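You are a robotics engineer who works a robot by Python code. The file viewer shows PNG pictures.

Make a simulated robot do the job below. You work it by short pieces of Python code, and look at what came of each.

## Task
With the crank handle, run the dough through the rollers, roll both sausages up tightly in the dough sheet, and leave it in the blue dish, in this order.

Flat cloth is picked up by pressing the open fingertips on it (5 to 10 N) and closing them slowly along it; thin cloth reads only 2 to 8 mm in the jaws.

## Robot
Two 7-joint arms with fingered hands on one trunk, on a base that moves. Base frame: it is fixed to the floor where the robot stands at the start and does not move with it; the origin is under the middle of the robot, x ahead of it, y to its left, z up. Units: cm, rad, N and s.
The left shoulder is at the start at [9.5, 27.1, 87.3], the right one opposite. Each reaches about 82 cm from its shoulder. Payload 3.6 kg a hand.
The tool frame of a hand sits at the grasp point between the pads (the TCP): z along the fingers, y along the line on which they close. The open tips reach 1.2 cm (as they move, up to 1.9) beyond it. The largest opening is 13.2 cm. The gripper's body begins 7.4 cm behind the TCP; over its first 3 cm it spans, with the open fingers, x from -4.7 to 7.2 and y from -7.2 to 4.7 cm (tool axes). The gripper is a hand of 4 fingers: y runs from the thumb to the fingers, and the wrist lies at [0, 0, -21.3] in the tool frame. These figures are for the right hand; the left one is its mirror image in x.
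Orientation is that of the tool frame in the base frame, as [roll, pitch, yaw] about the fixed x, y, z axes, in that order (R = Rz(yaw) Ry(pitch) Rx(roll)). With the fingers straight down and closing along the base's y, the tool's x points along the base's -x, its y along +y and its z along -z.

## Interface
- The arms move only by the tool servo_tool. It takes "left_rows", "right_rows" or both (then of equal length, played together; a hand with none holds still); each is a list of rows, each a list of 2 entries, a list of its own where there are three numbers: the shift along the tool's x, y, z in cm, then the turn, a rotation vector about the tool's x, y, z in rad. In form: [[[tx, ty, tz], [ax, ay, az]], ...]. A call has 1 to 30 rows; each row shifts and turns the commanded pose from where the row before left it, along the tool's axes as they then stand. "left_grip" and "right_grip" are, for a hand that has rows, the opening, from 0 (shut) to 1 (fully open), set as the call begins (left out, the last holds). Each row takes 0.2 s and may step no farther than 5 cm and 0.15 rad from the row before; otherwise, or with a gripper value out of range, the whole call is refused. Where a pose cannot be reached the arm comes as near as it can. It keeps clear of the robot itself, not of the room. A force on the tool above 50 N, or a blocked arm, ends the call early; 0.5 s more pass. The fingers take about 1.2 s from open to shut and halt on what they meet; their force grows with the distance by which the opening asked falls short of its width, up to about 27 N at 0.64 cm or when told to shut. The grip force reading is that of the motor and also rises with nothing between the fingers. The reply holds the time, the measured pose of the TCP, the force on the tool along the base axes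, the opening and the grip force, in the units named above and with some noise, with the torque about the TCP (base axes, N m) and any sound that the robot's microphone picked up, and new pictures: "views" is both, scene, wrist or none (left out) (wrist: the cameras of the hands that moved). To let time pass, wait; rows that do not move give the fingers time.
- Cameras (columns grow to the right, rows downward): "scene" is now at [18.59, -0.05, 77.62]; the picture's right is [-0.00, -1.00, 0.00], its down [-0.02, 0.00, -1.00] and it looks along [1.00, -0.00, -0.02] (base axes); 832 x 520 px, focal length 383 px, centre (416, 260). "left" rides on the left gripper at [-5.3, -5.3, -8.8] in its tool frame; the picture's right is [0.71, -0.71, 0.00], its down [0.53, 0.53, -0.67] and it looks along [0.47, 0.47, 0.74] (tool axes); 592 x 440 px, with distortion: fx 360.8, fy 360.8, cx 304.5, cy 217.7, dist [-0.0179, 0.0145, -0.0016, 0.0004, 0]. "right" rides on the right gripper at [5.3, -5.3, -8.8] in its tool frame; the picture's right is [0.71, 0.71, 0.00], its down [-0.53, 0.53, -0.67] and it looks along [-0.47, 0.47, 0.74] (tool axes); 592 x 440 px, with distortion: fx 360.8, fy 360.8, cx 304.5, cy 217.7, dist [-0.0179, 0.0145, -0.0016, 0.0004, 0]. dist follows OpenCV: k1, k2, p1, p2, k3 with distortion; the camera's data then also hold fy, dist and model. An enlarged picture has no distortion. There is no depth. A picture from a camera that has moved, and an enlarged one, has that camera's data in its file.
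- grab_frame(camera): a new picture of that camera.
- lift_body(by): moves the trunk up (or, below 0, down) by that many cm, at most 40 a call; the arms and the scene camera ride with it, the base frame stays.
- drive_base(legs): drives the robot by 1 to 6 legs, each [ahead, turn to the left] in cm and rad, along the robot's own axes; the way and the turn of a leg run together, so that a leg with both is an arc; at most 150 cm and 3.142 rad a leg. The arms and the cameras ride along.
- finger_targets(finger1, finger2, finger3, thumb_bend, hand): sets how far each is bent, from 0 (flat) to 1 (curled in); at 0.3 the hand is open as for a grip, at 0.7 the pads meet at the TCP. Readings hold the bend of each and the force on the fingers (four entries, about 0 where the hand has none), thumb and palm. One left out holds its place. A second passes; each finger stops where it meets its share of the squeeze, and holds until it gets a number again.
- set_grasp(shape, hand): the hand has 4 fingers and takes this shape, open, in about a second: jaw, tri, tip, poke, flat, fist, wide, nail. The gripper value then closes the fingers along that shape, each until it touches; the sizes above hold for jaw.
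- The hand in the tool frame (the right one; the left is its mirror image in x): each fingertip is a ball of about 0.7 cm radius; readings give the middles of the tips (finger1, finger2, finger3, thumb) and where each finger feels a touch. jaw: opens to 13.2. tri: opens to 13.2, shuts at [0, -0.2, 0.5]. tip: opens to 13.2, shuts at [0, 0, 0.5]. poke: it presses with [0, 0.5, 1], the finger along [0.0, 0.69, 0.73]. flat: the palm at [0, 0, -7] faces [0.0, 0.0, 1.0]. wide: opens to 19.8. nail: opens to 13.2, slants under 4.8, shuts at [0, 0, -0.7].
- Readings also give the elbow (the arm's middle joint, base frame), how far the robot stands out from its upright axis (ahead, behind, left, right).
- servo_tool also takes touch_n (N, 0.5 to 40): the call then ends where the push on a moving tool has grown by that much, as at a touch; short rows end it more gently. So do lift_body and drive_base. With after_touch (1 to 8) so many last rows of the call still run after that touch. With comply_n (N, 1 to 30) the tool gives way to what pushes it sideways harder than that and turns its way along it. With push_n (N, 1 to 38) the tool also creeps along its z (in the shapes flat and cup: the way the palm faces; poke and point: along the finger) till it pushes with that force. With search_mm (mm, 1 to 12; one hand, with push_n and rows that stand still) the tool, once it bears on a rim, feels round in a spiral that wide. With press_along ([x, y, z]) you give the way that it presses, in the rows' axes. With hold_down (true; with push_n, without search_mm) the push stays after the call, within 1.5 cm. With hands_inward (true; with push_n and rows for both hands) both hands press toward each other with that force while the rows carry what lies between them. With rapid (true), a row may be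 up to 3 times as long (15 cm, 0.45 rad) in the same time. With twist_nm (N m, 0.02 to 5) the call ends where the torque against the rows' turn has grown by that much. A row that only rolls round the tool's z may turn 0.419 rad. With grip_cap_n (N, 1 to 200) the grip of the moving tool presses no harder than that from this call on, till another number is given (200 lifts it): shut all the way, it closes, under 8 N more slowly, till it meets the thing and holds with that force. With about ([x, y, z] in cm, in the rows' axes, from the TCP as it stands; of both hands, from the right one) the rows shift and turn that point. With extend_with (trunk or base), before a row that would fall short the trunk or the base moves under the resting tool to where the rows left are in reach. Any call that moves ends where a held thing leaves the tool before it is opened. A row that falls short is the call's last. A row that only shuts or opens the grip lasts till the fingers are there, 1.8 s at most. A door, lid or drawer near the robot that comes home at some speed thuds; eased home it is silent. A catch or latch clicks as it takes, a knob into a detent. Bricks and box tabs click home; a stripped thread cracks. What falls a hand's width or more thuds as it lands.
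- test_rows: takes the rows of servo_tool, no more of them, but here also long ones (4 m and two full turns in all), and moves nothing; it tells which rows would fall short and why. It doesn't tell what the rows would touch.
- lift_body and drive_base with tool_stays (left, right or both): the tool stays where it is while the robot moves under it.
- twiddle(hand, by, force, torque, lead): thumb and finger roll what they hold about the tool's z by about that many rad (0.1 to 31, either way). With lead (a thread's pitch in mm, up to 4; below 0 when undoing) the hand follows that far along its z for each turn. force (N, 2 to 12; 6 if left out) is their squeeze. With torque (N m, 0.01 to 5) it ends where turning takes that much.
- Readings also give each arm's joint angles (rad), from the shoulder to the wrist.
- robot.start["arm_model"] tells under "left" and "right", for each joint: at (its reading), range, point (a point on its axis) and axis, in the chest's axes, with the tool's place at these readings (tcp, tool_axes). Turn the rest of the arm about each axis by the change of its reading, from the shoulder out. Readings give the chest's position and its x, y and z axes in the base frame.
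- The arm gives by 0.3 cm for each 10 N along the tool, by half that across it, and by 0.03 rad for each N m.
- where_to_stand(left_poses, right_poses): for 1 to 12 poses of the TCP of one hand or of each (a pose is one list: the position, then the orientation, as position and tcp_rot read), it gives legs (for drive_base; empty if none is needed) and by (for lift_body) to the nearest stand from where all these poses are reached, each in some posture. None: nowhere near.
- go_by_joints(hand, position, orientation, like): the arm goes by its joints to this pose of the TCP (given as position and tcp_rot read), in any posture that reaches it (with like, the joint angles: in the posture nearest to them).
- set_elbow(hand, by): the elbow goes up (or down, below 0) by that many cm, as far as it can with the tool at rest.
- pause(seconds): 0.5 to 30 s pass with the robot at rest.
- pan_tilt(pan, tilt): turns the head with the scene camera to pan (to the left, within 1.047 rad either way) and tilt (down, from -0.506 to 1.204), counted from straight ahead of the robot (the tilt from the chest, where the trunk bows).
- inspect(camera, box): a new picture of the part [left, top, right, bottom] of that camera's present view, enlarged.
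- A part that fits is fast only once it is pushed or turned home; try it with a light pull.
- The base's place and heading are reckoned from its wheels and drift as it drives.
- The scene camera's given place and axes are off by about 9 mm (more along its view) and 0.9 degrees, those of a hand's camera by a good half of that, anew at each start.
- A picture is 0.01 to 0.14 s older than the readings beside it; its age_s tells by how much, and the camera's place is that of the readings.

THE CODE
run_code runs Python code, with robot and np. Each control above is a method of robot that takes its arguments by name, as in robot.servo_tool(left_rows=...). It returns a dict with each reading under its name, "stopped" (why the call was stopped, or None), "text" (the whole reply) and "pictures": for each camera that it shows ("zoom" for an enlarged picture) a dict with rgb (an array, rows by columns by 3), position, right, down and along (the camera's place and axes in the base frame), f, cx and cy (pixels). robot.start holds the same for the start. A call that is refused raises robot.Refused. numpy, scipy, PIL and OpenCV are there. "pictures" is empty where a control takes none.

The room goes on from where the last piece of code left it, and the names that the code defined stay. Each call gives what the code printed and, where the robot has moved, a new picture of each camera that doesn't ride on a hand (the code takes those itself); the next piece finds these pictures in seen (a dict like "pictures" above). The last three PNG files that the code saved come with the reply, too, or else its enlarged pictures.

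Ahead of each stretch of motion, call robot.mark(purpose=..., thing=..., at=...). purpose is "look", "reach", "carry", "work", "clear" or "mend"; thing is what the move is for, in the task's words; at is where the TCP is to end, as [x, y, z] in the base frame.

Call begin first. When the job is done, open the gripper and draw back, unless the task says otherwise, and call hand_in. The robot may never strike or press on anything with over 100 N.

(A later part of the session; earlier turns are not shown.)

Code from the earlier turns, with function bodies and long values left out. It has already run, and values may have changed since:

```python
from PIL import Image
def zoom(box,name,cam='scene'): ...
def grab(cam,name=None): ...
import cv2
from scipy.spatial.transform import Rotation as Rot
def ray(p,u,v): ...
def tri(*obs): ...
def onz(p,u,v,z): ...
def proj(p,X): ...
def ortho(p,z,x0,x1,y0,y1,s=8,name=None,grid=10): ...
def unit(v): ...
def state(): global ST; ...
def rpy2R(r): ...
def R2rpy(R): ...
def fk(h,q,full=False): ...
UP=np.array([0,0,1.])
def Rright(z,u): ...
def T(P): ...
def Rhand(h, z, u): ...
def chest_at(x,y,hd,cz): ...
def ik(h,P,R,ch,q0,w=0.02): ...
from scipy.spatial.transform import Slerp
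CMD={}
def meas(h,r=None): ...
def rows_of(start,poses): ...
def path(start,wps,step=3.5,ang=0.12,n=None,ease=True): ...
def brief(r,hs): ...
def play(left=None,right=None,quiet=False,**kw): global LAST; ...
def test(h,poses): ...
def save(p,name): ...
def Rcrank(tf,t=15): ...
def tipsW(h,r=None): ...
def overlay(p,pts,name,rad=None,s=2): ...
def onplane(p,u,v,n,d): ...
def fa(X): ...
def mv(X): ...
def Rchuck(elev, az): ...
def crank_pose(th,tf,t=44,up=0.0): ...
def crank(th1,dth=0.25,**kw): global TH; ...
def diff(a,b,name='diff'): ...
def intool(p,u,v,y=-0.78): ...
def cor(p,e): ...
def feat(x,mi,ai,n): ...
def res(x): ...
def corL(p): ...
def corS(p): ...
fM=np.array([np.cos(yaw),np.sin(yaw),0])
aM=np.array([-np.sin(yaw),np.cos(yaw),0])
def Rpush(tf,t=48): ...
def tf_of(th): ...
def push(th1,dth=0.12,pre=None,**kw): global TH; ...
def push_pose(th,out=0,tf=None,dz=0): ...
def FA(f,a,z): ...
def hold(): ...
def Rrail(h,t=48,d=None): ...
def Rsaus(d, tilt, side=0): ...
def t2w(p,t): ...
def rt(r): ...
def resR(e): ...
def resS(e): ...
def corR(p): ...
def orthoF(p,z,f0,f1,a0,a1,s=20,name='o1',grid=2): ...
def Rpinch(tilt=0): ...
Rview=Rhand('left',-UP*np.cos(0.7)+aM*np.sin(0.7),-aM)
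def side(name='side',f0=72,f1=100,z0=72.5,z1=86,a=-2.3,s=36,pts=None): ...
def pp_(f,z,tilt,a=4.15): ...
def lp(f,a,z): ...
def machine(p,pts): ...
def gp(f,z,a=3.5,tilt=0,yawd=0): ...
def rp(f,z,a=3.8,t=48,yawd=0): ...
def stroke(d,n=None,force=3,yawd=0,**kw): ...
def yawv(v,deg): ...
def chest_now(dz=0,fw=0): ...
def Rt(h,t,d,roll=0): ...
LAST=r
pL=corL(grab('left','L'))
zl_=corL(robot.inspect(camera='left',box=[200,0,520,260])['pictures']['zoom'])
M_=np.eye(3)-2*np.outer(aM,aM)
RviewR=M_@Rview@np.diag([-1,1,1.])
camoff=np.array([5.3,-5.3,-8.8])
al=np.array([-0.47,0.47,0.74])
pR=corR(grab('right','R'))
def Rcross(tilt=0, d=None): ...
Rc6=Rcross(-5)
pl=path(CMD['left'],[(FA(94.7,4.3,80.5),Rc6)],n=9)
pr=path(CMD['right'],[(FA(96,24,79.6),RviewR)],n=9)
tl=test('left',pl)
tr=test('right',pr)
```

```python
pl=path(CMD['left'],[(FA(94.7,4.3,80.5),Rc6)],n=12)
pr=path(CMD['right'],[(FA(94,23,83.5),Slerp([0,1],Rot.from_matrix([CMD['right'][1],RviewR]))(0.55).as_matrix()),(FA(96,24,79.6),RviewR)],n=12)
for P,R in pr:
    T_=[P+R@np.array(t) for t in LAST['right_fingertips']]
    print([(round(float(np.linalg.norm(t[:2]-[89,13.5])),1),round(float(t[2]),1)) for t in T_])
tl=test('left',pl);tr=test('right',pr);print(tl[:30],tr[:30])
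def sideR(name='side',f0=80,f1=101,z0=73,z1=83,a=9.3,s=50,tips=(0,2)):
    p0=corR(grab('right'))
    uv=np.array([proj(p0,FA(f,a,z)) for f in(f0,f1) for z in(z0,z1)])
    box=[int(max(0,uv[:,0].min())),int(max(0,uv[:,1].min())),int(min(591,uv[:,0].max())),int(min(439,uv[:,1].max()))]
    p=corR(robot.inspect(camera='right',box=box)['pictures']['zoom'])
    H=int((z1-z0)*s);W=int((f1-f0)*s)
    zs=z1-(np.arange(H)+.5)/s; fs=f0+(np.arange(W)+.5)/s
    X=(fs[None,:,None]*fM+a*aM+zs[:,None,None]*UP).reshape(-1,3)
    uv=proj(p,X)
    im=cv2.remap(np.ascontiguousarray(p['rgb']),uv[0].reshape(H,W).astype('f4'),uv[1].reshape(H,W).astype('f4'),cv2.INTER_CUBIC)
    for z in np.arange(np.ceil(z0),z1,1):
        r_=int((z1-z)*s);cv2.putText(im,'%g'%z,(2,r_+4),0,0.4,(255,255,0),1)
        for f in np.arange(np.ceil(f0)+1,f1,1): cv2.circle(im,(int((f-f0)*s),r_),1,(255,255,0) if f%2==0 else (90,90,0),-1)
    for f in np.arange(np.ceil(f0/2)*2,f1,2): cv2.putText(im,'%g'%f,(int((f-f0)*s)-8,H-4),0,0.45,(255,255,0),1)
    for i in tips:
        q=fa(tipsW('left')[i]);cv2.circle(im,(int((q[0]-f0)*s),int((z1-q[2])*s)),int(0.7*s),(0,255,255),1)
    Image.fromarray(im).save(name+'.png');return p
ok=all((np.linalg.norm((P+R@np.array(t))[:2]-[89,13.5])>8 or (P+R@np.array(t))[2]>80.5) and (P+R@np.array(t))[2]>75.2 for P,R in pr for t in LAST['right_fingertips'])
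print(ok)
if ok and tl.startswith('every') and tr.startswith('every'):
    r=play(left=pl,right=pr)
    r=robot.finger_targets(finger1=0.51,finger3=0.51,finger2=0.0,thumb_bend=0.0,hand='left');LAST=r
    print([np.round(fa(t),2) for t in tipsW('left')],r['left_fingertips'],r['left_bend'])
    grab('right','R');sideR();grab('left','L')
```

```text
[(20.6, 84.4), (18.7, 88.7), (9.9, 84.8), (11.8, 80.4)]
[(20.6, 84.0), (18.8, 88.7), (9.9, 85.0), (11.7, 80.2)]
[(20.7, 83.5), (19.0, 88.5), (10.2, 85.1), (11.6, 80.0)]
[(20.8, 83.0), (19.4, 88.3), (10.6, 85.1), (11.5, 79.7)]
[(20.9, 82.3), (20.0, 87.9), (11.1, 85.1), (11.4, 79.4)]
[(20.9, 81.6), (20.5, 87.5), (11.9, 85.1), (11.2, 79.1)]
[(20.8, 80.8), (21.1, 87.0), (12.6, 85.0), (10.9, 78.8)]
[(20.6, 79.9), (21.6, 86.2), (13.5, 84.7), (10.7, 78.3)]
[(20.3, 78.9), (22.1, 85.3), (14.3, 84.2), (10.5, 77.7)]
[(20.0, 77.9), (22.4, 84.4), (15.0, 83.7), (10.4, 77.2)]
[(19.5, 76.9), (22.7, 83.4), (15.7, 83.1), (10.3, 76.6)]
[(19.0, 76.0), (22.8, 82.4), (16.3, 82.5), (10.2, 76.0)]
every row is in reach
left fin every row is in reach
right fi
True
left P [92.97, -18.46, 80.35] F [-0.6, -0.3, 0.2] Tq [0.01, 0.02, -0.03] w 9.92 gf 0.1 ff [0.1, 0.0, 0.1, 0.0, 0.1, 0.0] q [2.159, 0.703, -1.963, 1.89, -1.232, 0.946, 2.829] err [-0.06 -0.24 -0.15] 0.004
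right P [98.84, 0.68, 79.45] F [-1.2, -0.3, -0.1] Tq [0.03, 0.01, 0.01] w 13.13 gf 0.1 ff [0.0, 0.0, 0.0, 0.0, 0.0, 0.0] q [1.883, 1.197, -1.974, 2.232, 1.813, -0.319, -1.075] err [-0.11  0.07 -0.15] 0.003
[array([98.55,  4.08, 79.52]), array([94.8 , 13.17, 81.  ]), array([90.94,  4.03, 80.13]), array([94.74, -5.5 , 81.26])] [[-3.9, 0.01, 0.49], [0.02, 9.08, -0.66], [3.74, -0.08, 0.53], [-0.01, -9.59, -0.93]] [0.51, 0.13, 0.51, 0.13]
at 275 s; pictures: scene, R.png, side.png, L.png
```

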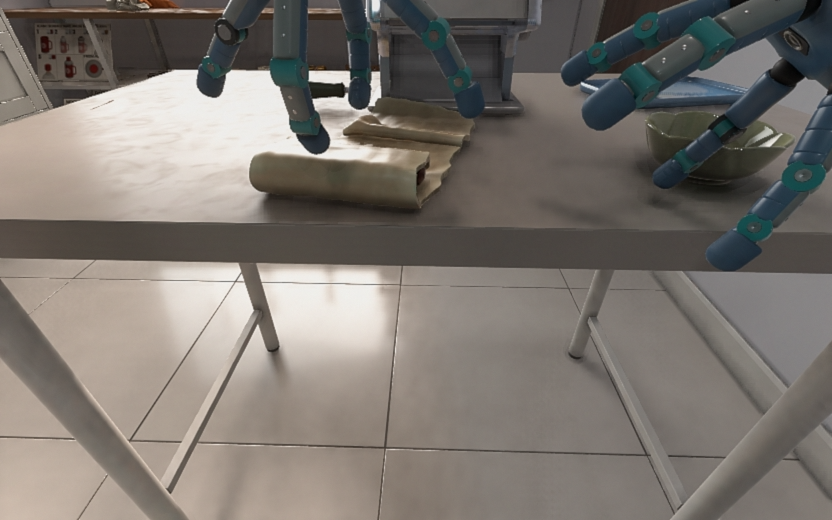

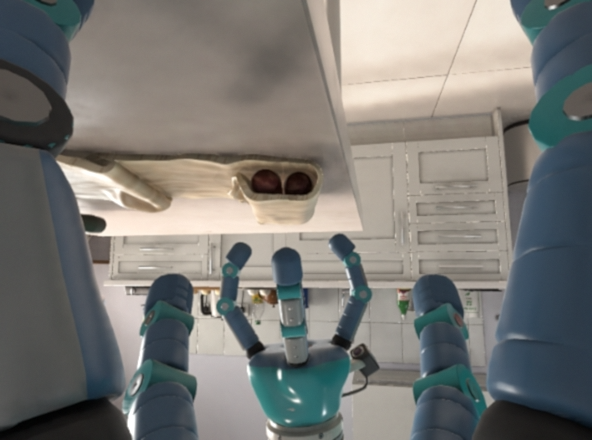

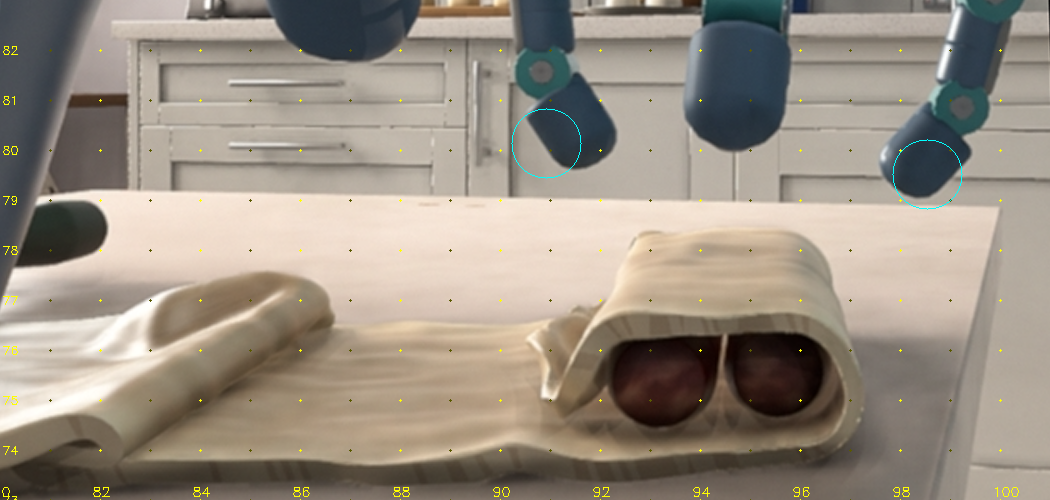

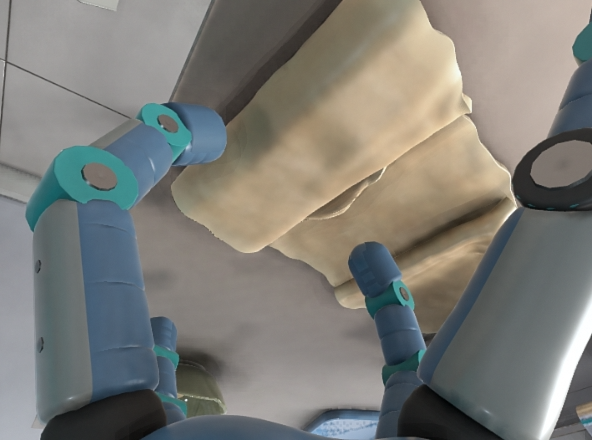

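```python
def tp_(i,f,z,tilt=-5,a=4.3,d=None):
    R=Rcross(tilt,d);return FA(f,a,z)-R@np.array(LAST['left_fingertips'][i]),R
def showL(): print([np.round(fa(t),2) for t in tipsW('left')],LAST['left_bend'],LAST['left_finger forces'])
robot.mark(purpose='work',thing='dough sheet',at=[float(v) for v in tp_(2,90.7,75.8)[0]])
pl=path(CMD['left'],[tp_(2,91.2,77.6,a=4.6)],n=3,ease=False)+path(tp_(2,91.2,77.6,a=4.6),[tp_(2,91.0,76.7,a=4.6),tp_(2,90.65,75.85,a=4.6)],n=5,ease=False)
r=play(left=pl);showL();sideR(f0=84,f1=101,z1=81,s=60);grab('left','L')
```

```text
left P [92.85, -17.97, 75.88] F [0.2, 0.2, -0.2] Tq [0.01, 0.0, -0.01] w 9.17 gf 0.2 ff [0.0, 0.0, 0.1, 0.0, 0.0, 0.1] q [2.087, 0.634, -2.009, 1.864, -1.321, 0.873, 2.885] err [ 0.   -0.18 -0.17] 0.006
[array([98.31,  4.49, 75.05]), array([94.61, 14.25, 77.08]), array([90.69,  4.44, 75.68]), array([94.51, -5.29, 77.11])] [0.51, 0.0, 0.51, 0.0] [0.0, 0.0, 0.1, 0.0, 0.0, 0.1]
at 277 s; pictures: scene, side.png, L.png
```

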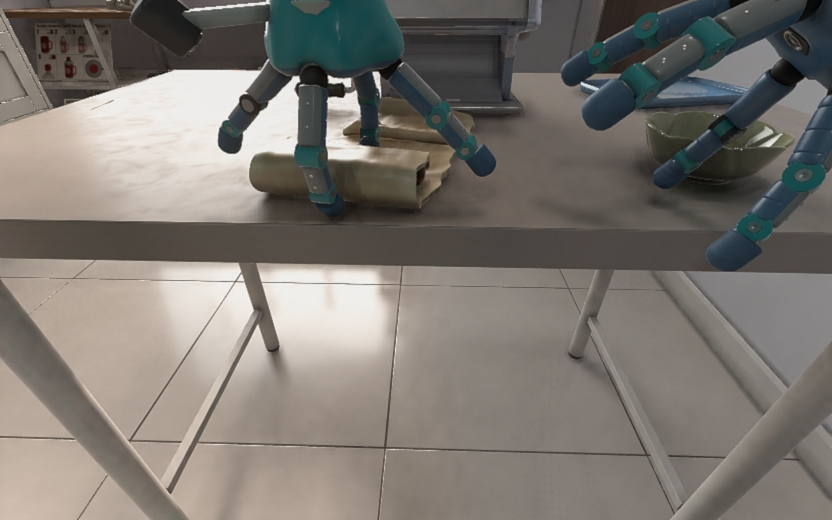

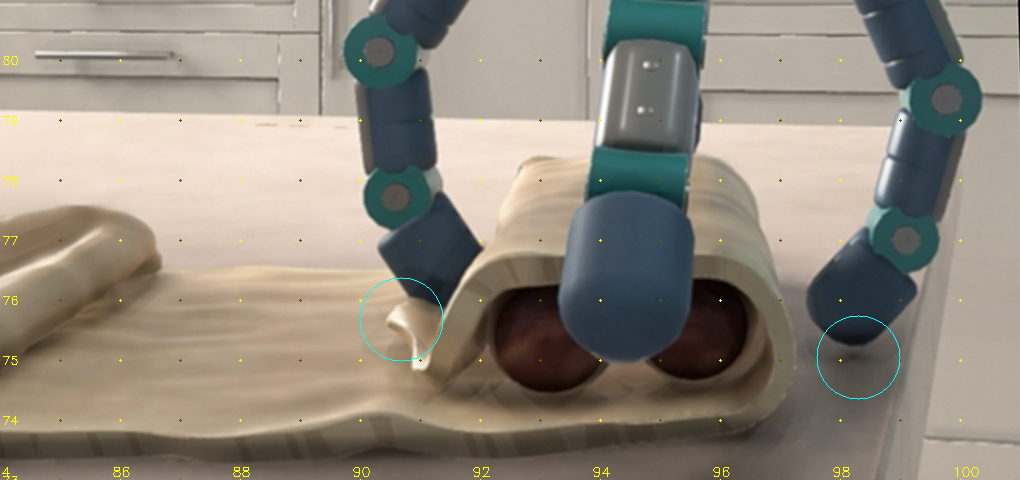

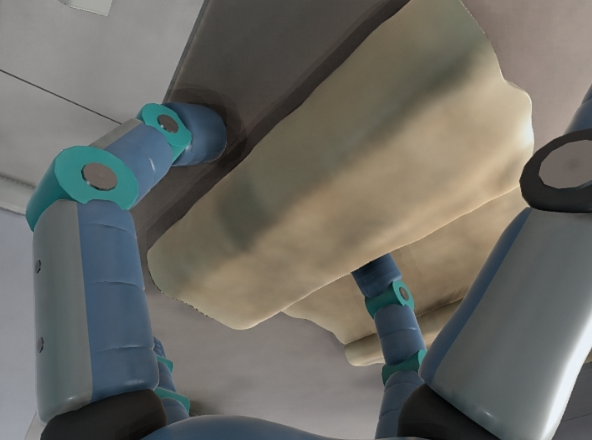

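```python
pl=path(CMD['left'],[tp_(2,92.2,75.7,a=4.6)],n=5,ease=False)
r=play(left=pl);showL();sideR(f0=87,f1=101,z1=80,s=75);zoom([230,100,500,230],'z1')
```

```text
left P [94.35, -18.26, 75.73] F [-2.6, 0.7, 0.7] Tq [0.02, 0.09, 0.02] w 9.17 gf 0.1 ff [0.0, 0.1, 0.1, 0.0, 0.0, 0.0] q [2.105, 0.639, -2.019, 1.927, -1.353, 0.852, 2.948] err [-0.01 -0.11 -0.17] 0.006
[array([99.83,  4.56, 74.89]), array([96.14, 14.32, 76.93]), array([91.89,  4.6 , 75.64]), array([96.04, -5.22, 76.96])] [0.51, 0.0, 0.49, 0.0] [0.0, 0.1, 0.1, 0.0, 0.0, 0.0]
at 278 s; pictures: scene, side.png, z1.png
```

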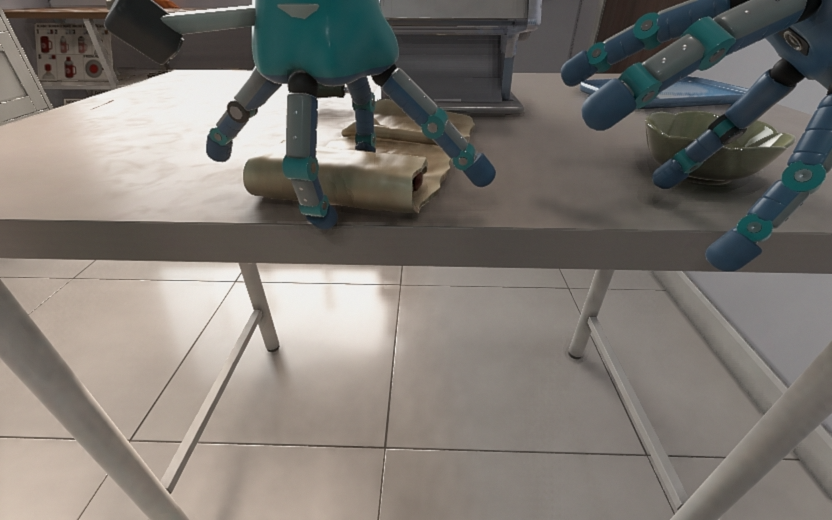

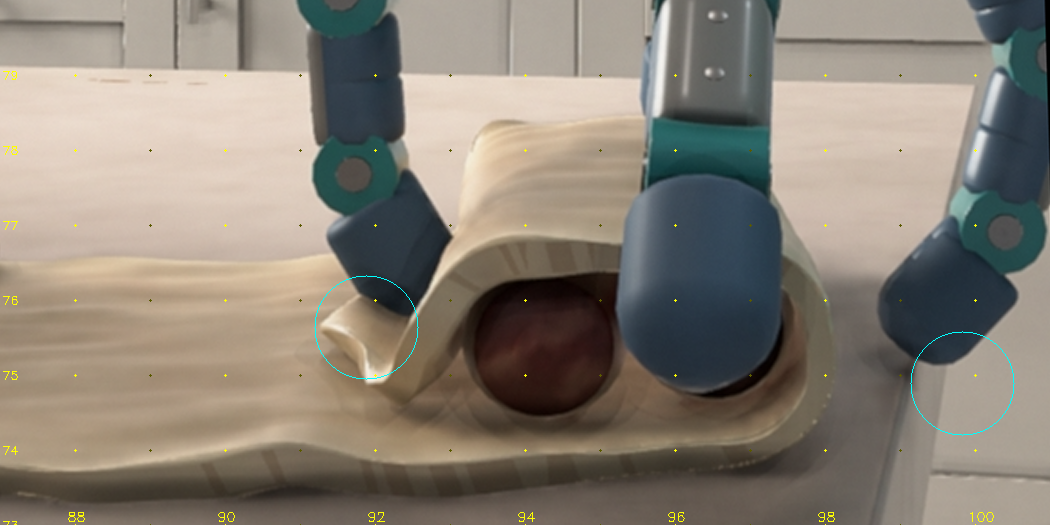

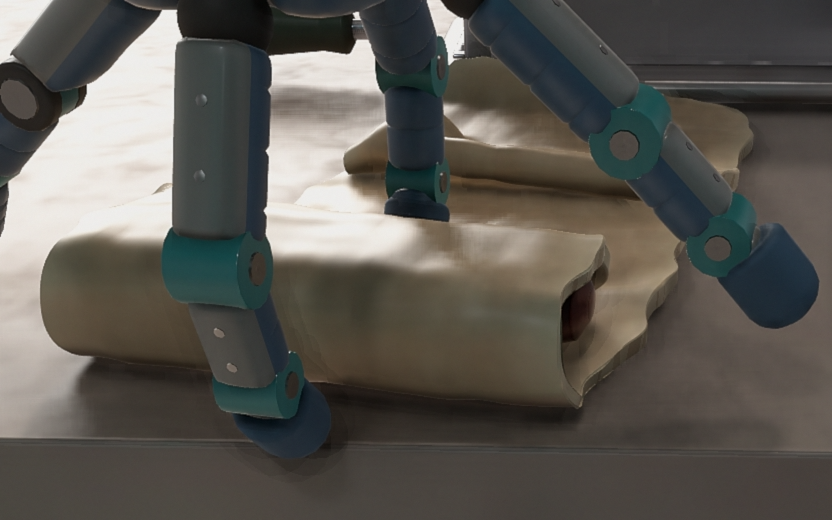

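```python
r=robot.finger_targets(finger3=0.44,hand='left');LAST=r;showL()
pl=path(CMD['left'],[tp_(0,99.7,75.1,tilt=-1.5,a=4.6)],n=3,ease=False)
r=play(left=pl+[pl[-1]]*2);showL();sideR(f0=87,f1=101,z1=80,s=75)
```

```text
[array([99.89,  4.55, 74.87]), array([96.19, 14.31, 76.89]), array([91.12,  4.63, 75.6 ]), array([96.08, -5.22, 76.92])] [0.51, 0.0, 0.45, 0.0] [0.0, 0.1, 0.0, 0.0, 0.1, 0.0]
left P [94.33, -18.21, 75.54] F [2.1, -0.3, 4.7] Tq [0.07, 0.19, 0.04] w 9.17 gf 0.1 ff [0.0, 0.0, 0.0, 0.0, 0.0, 0.1] q [2.07, 0.639, -1.991, 1.868, -1.269, 0.902, 2.848] err [ 0.15 -0.01 -0.15] 0.007
[array([99.85,  4.6 , 74.95]), array([96.04, 14.37, 76.73]), array([91.14,  4.64, 75.09]), array([95.92, -5.17, 76.79])] [0.51, 0.0, 0.45, 0.0] [0.0, 0.0, 0.0, 0.0, 0.0, 0.1]
at 280 s; pictures: scene, side.png
```

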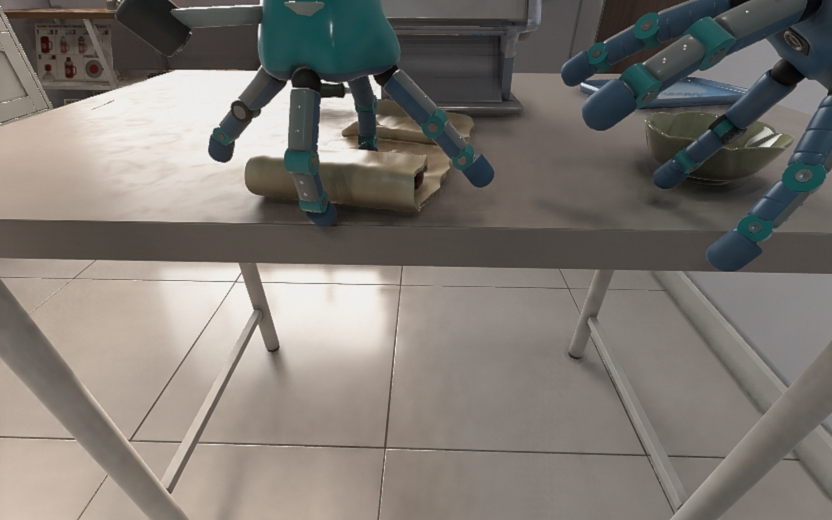

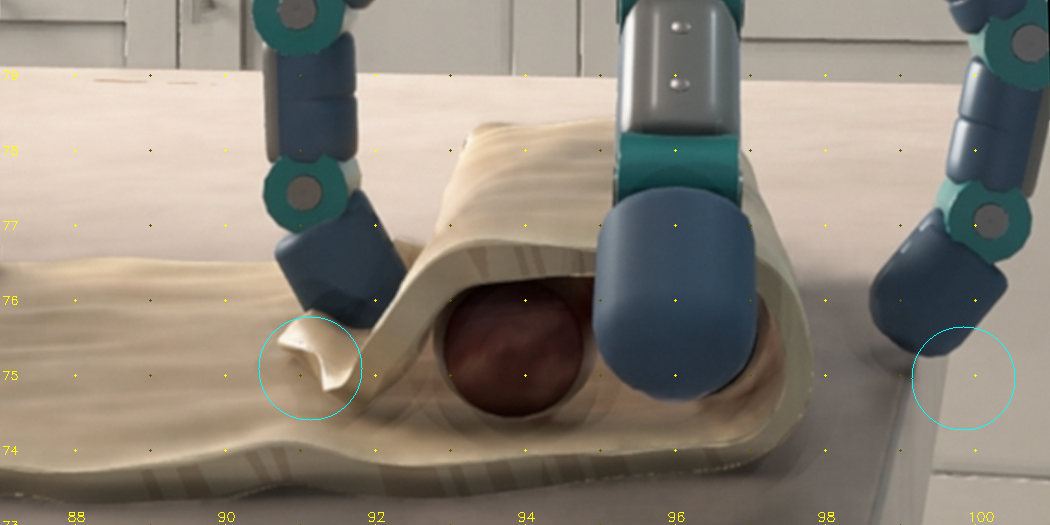

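```python
w=[tp_(2,91.55,75.5,tilt=-3,a=4.6),tp_(2,92.25,75.65,tilt=-4,a=4.6),tp_(2,92.05,76.1,tilt=-5,a=4.6),tp_(2,91.4,76.9,tilt=-7,a=4.6)]
pl=path(CMD['left'],w[:2],n=4,ease=False)+path(w[1],w[2:],n=3,ease=False)
r=play(left=pl);showL();sideR(f0=87,f1=101,z1=80,s=75);zoom([230,100,500,230],'z1')
```

```text
left P [94.54, -18.29, 76.6] F [0.3, -0.3, -0.6] Tq [-0.01, 0.01, 0.0] w 9.17 gf 0.0 ff [0.0, 0.1, 0.1, 0.0, 0.1, 0.0] q [2.138, 0.653, -2.023, 1.967, -1.386, 0.846, 2.998] err [-0.06 -0.01 -0.29] 0.004
[array([100.  ,   4.59,  75.64]), array([96.33, 14.34, 77.76]), array([91.15,  4.69, 76.67]), array([96.3 , -5.2 , 77.87])] [0.51, 0.0, 0.44, 0.0] [0.0, 0.1, 0.1, 0.0, 0.1, 0.0]
at 282 s; pictures: scene, side.png, z1.png
```

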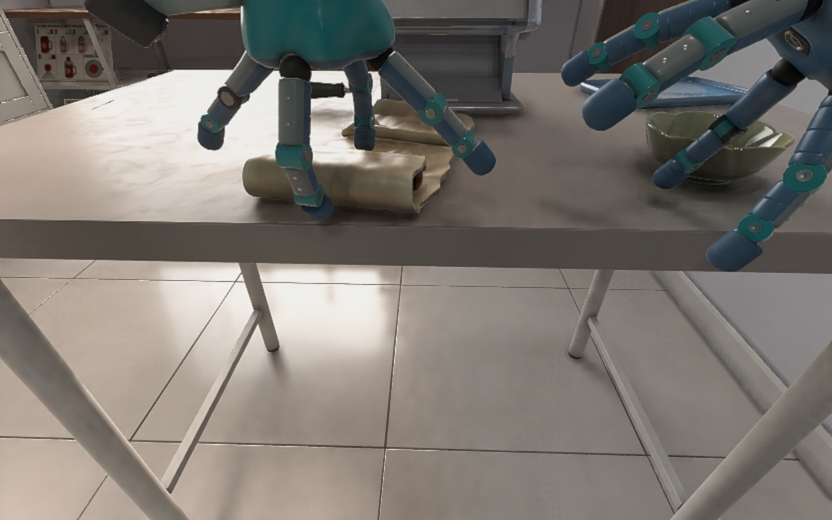

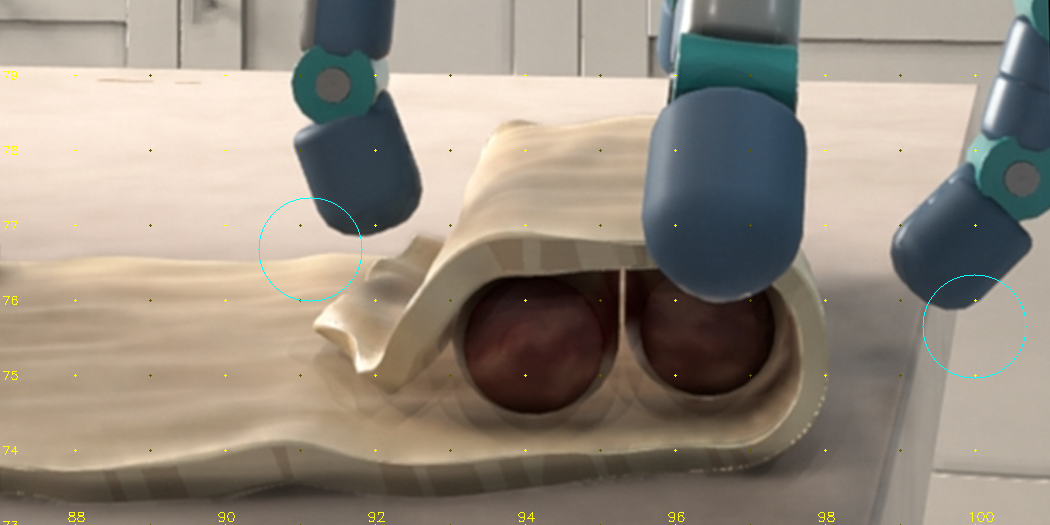

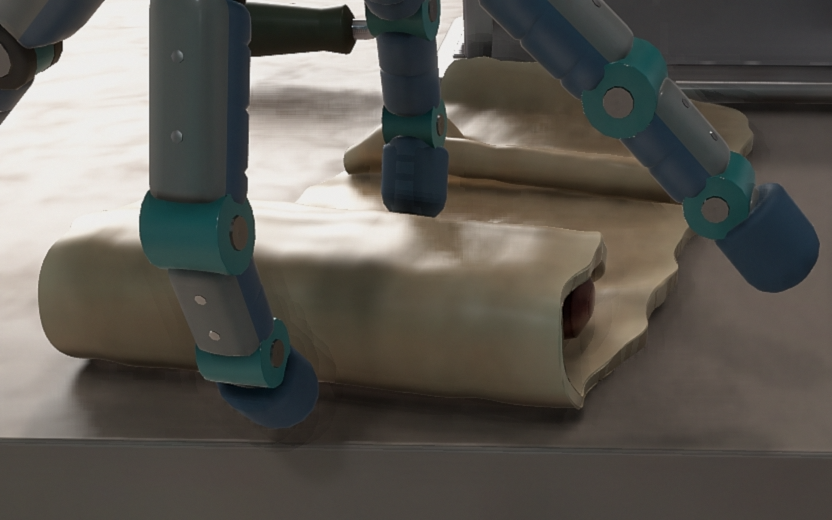

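```python
w=[tp_(2,90.85,76.0,tilt=-4,a=4.7),tp_(2,90.8,75.33,tilt=-2,a=4.7)]
pl=path(CMD['left'],w,n=5,ease=False)
r=play(left=pl+[pl[-1]]*2,grip_cap_n=8);showL()
if 1.5<r['left_contact_force'][2]<9:
    r=robot.finger_targets(finger1=0.66,hand='left');LAST=r;brief(r,['left']);showL()
sideR(f0=87,f1=101,z1=80,s=75);zoom([230,100,500,230],'z1')
```

```text
left P [94.1, -18.35, 75.56] F [-0.5, 0.4, 3.8] Tq [0.08, 0.2, 0.03] w 9.17 gf 0.0 ff [0.0, 0.1, 0.0, 0.0, 0.1, 0.0] q [2.072, 0.641, -1.995, 1.873, -1.279, 0.899, 2.861] err [-0.1  -0.16 -0.13] 0.004
[array([99.65,  4.43, 74.92]), array([95.87, 14.43, 76.72]), array([90.69,  4.48, 75.26]), array([95.78, -5.36, 76.8 ])] [0.51, 0.0, 0.43, 0.0] [0.0, 0.1, 0.0, 0.0, 0.1, 0.0]
left P [94.09, -18.36, 75.73] F [0.4, -1.2, 5.2] Tq [0.02, -0.03, 0.0] w 9.05 gf 1.6 ff [3.3, 0.1, 0.0, 0.1, 0.0, 0.0] q [2.072, 0.642, -1.993, 1.871, -1.276, 0.901, 2.857] err [-0.11 -0.17  0.04] 0.003
[array([99.2 ,  4.42, 74.79]), array([95.86, 14.41, 76.89]), array([90.68,  4.47, 75.41]), array([95.77, -5.38, 76.96])] [0.53, 0.0, 0.43, 0.0] [3.3, 0.1, 0.0, 0.1, 0.0, 0.0]
at 285 s; pictures: scene, side.png, z1.png
```

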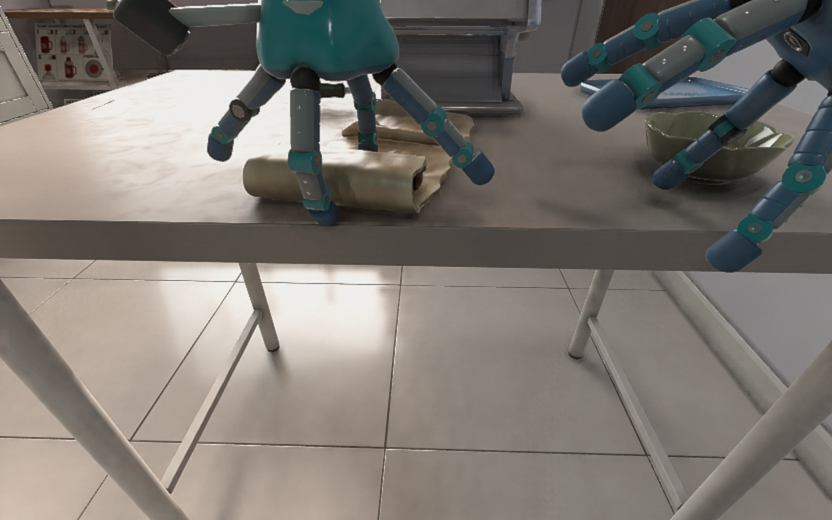

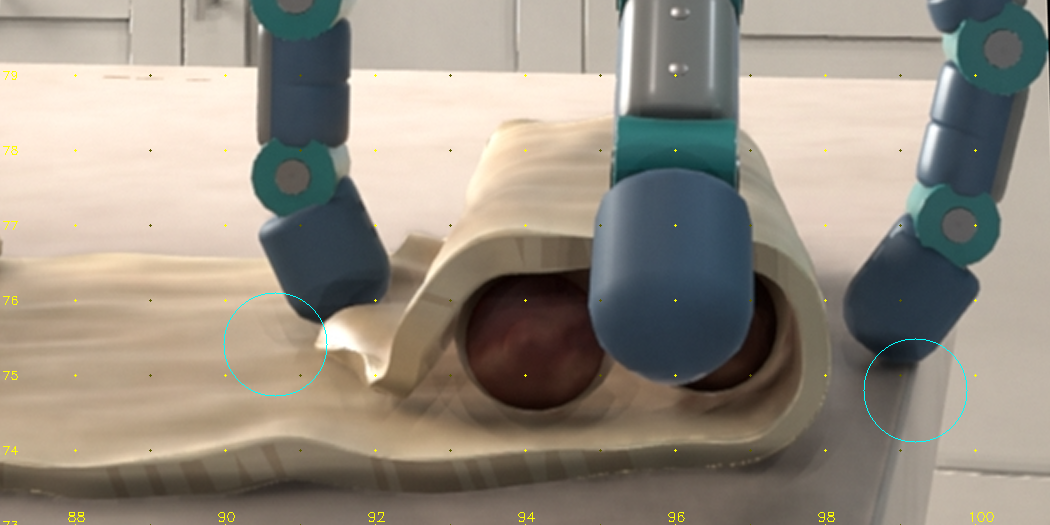

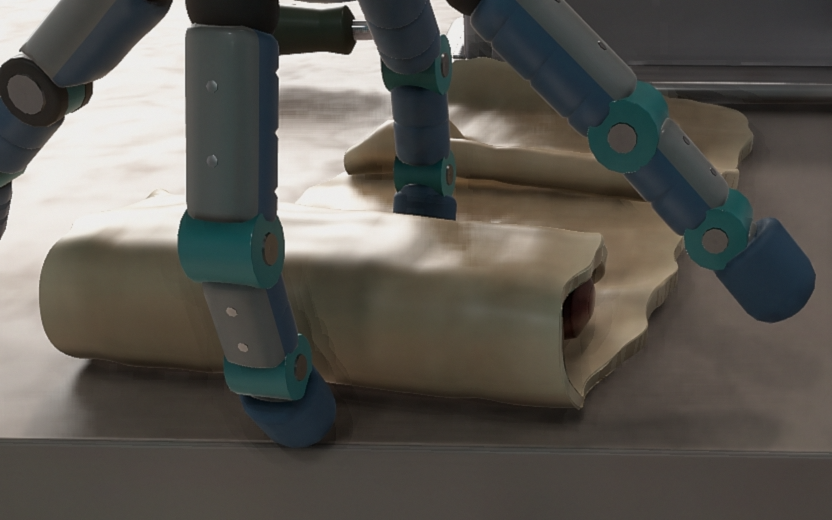

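```python
print(LAST['left_fingertips'])
pl=path(CMD['left'],[tp_(2,90.75,75.3,tilt=2,a=4.7)],n=3,ease=False)
r=play(left=pl+[pl[-1]]*2);showL()
r=robot.finger_targets(finger1=0.66,hand='left');LAST=r;brief(r,['left']);showL();print(LAST['left_fingertips'])
sideR(f0=87,f1=101,z1=80,s=75);zoom([230,100,500,230],'z1')
```

```text
[[-3.47, 0.01, 0.82], [-0.03, 10.0, -1.16], [5.07, 0.04, 0.49], [0.01, -9.79, -1.24]]
left P [94.0, -18.21, 75.85] F [-1.2, -2.2, 4.2] Tq [0.05, 0.19, 0.01] w 9.01 gf 0.0 ff [0.0, 0.0, 0.1, 0.0, 0.1, 0.1] q [2.044, 0.639, -1.962, 1.812, -1.189, 0.962, 2.77] err [-0.18 -0.08 -0.12] 0.004
[array([98.96,  4.54, 74.99]), array([95.65, 14.54, 77.03]), array([90.59,  4.59, 75.2 ]), array([95.57, -5.25, 77.07])] [0.53, 0.0, 0.43, 0.0] [0.0, 0.0, 0.1, 0.0, 0.1, 0.1]
left P [94.01, -18.22, 75.85] F [0.7, -1.7, 3.6] Tq [0.05, 0.18, 0.04] w 8.76 gf 0.1 ff [0.1, 0.1, 0.0, 0.1, 0.1, 0.0] q [2.044, 0.641, -1.96, 1.812, -1.189, 0.962, 2.77] err [-0.17 -0.09 -0.12] 0.004
[array([97.96,  4.49, 75.17]), array([95.66, 14.53, 77.03]), array([90.6 ,  4.58, 75.2 ]), array([95.59, -5.26, 77.07])] [0.59, 0.0, 0.43, 0.0] [0.1, 0.1, 0.0, 0.1, 0.1, 0.0]
[[-2.29, -0.04, 0.75], [-0.03, 10.0, -1.16], [5.07, 0.04, 0.49], [0.01, -9.79, -1.24]]
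at 287 s; pictures: scene, side.png, z1.png
```

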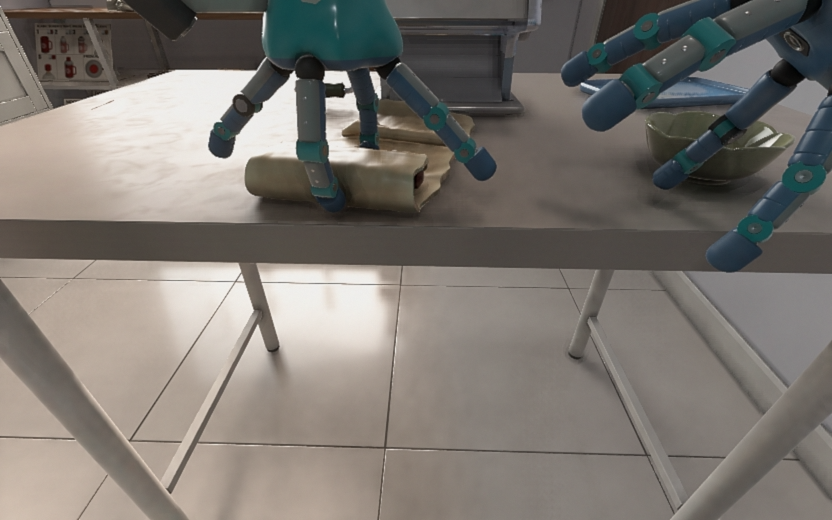

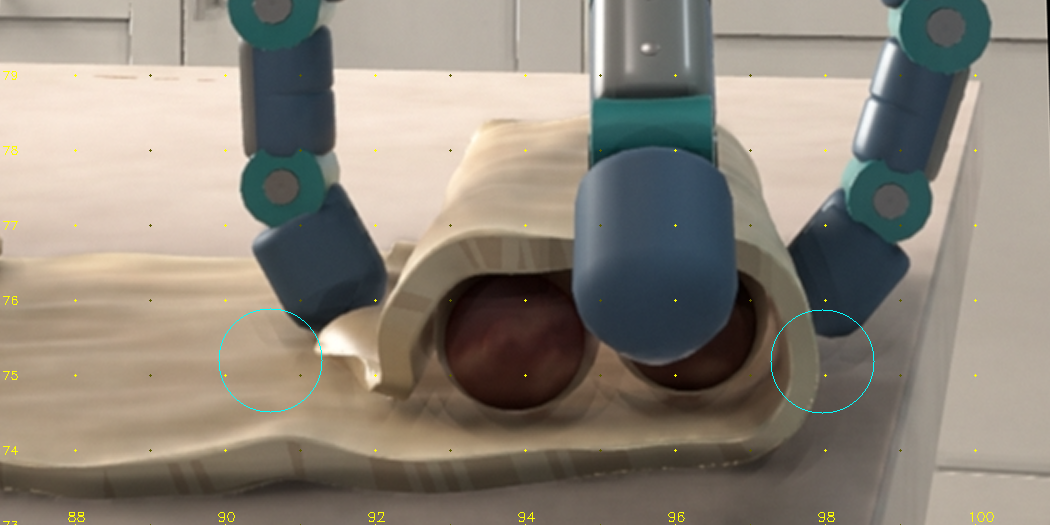

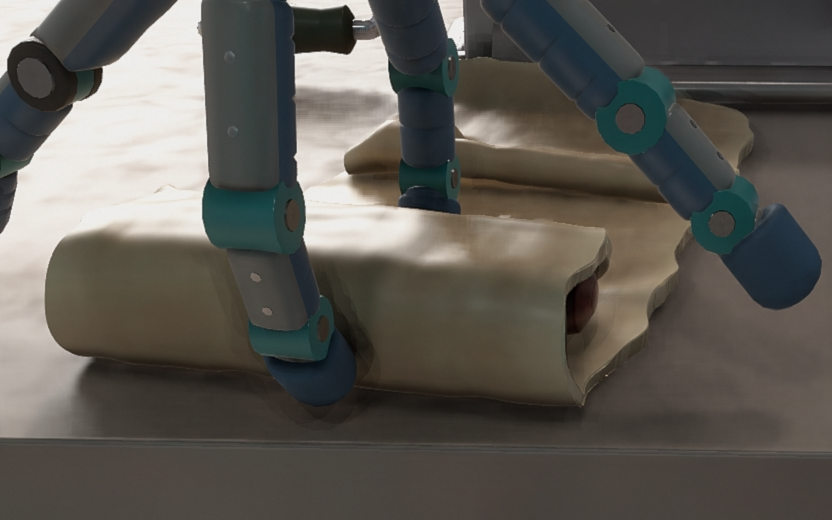

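```python
r=robot.pause(seconds=0.5);LAST=r;brief(r,['left']);showL();print(LAST['left_fingertips'])
sideR(f0=87,f1=101,z1=80,s=75);grab('left','L')
```

```text
left P [94.02, -18.22, 75.85] F [-0.8, -1.3, 3.2] Tq [-0.02, 0.2, 0.04] w 8.66 gf 0.2 ff [0.1, 0.0, 0.0, 0.0, 0.1, 0.0] q [2.044, 0.641, -1.96, 1.812, -1.19, 0.962, 2.77] err [-0.16 -0.09 -0.12] 0.004
[array([97.84,  4.48, 75.21]), array([95.67, 14.53, 77.03]), array([90.61,  4.58, 75.2 ]), array([95.59, -5.26, 77.07])] [0.61, 0.0, 0.43, 0.0] [0.1, 0.0, 0.0, 0.0, 0.1, 0.0]
[[-2.16, -0.05, 0.71], [-0.03, 10.0, -1.16], [5.07, 0.04, 0.49], [0.01, -9.79, -1.24]]
at 288 s; pictures: scene, side.png, L.png
```

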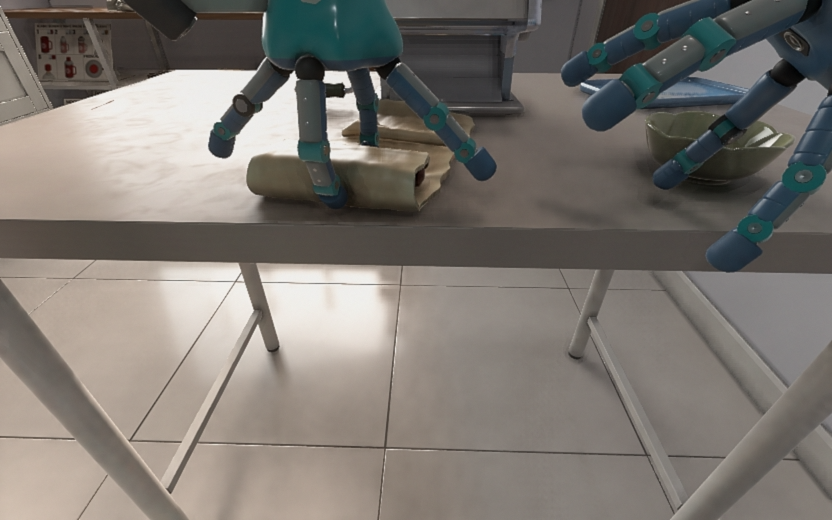

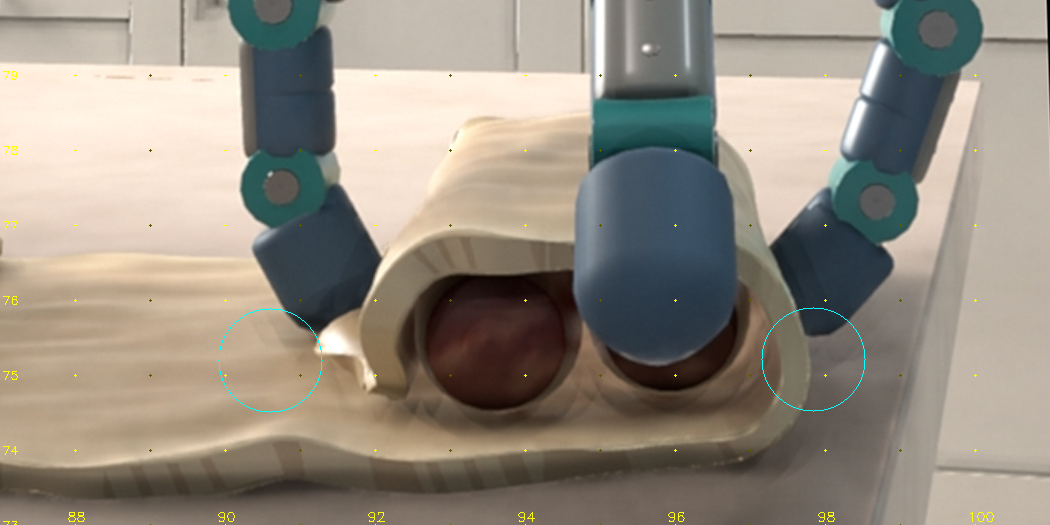

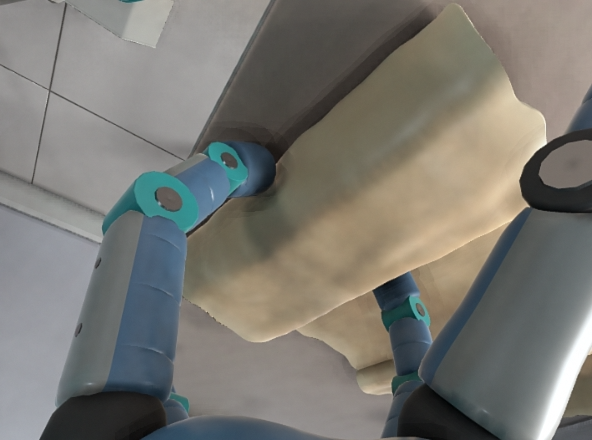

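```python
r=robot.finger_targets(finger1=0.68,hand='left');LAST=r;brief(r,['left']);showL();print(LAST['left_fingertips'])
sideR(f0=87,f1=101,z1=80,s=75)
```

```text
left P [94.04, -18.22, 75.86] F [0.0, -0.9, 4.2] Tq [0.04, 0.17, 0.06] w 8.62 gf 0.0 ff [0.1, 0.1, 0.0, 0.0, 0.1, 0.1] q [2.044, 0.641, -1.96, 1.812, -1.189, 0.962, 2.77] err [-0.14 -0.09 -0.11] 0.004
[array([97.22,  4.6 , 75.15]), array([95.69, 14.54, 77.04]), array([90.45,  4.58, 75.29]), array([95.61, -5.25, 77.08])] [0.64, 0.0, 0.43, 0.0] [0.1, 0.1, 0.0, 0.0, 0.1, 0.1]
[[-1.52, 0.06, 0.76], [-0.03, 10.0, -1.16], [5.25, 0.03, 0.4], [0.01, -9.79, -1.24]]
at 290 s; pictures: scene, side.png
```

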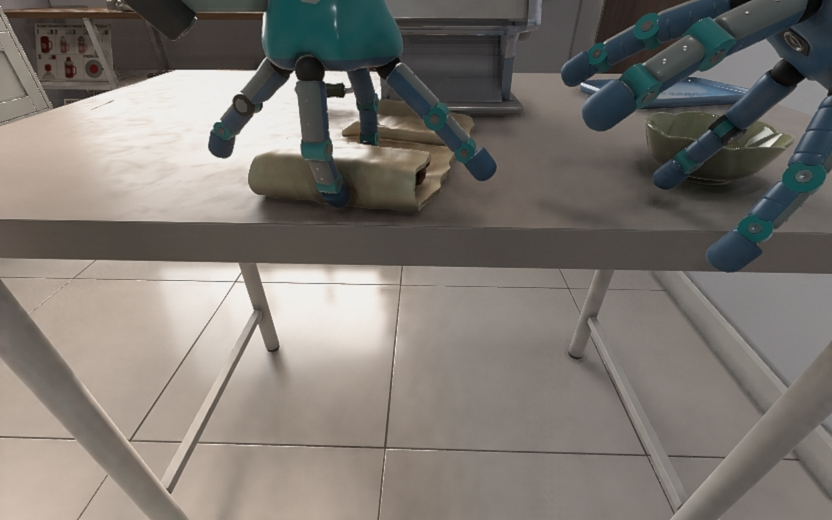

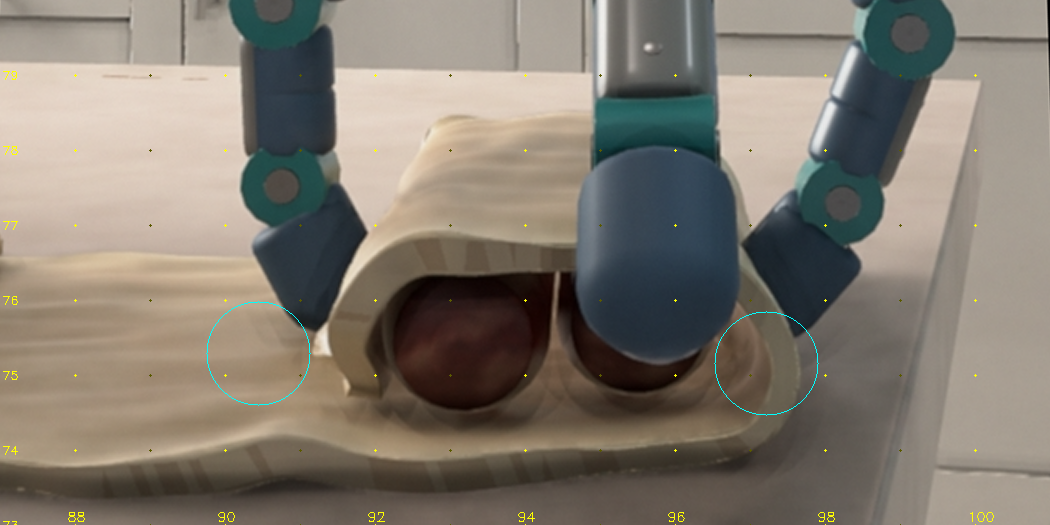

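```python
robot.mark(purpose='mend',thing='hem of the dough sheet',at=[float(v) for v in FA(95.5,4.6,77.5)])
r=robot.finger_targets(finger1=0.42,hand='left');LAST=r;showL()
w=[tp_(2,90.45,76.0,tilt=2,a=4.7),tp_(2,90.6,77.2,tilt=2,a=4.7)]
r=play(left=path(CMD['left'],w,n=4,ease=False));showL()
sideR(f0=87,f1=101,z1=80,s=75)
p=sideR('side2',f0=88,f1=95,z0=73.5,z1=78,a=4.6,s=140)
```

```text
[array([97.88,  4.51, 75.19]), array([95.65, 14.54, 77.03]), array([90.56,  4.56, 75.17]), array([95.57, -5.25, 77.07])] [0.6, 0.0, 0.43, 0.0] [0.1, 0.1, 0.0, 0.1, 0.0, 0.1]
left P [94.07, -18.21, 77.79] F [1.2, -0.8, -0.4] Tq [-0.02, 0.0, 0.01] w 9.01 gf 0.0 ff [0.1, 0.0, 0.1, 0.0, 0.1, 0.0] q [2.068, 0.66, -1.937, 1.813, -1.152, 1.0, 2.749] err [-0.   -0.14 -0.11] 0.005
[array([99.08,  4.53, 77.18]), array([95.73, 14.55, 78.98]), array([90.72,  4.56, 77.07]), array([95.61, -5.24, 79.  ])] [0.54, 0.0, 0.44, 0.0] [0.1, 0.0, 0.1, 0.0, 0.1, 0.0]
at 292 s; pictures: scene, side.png, side2.png
```

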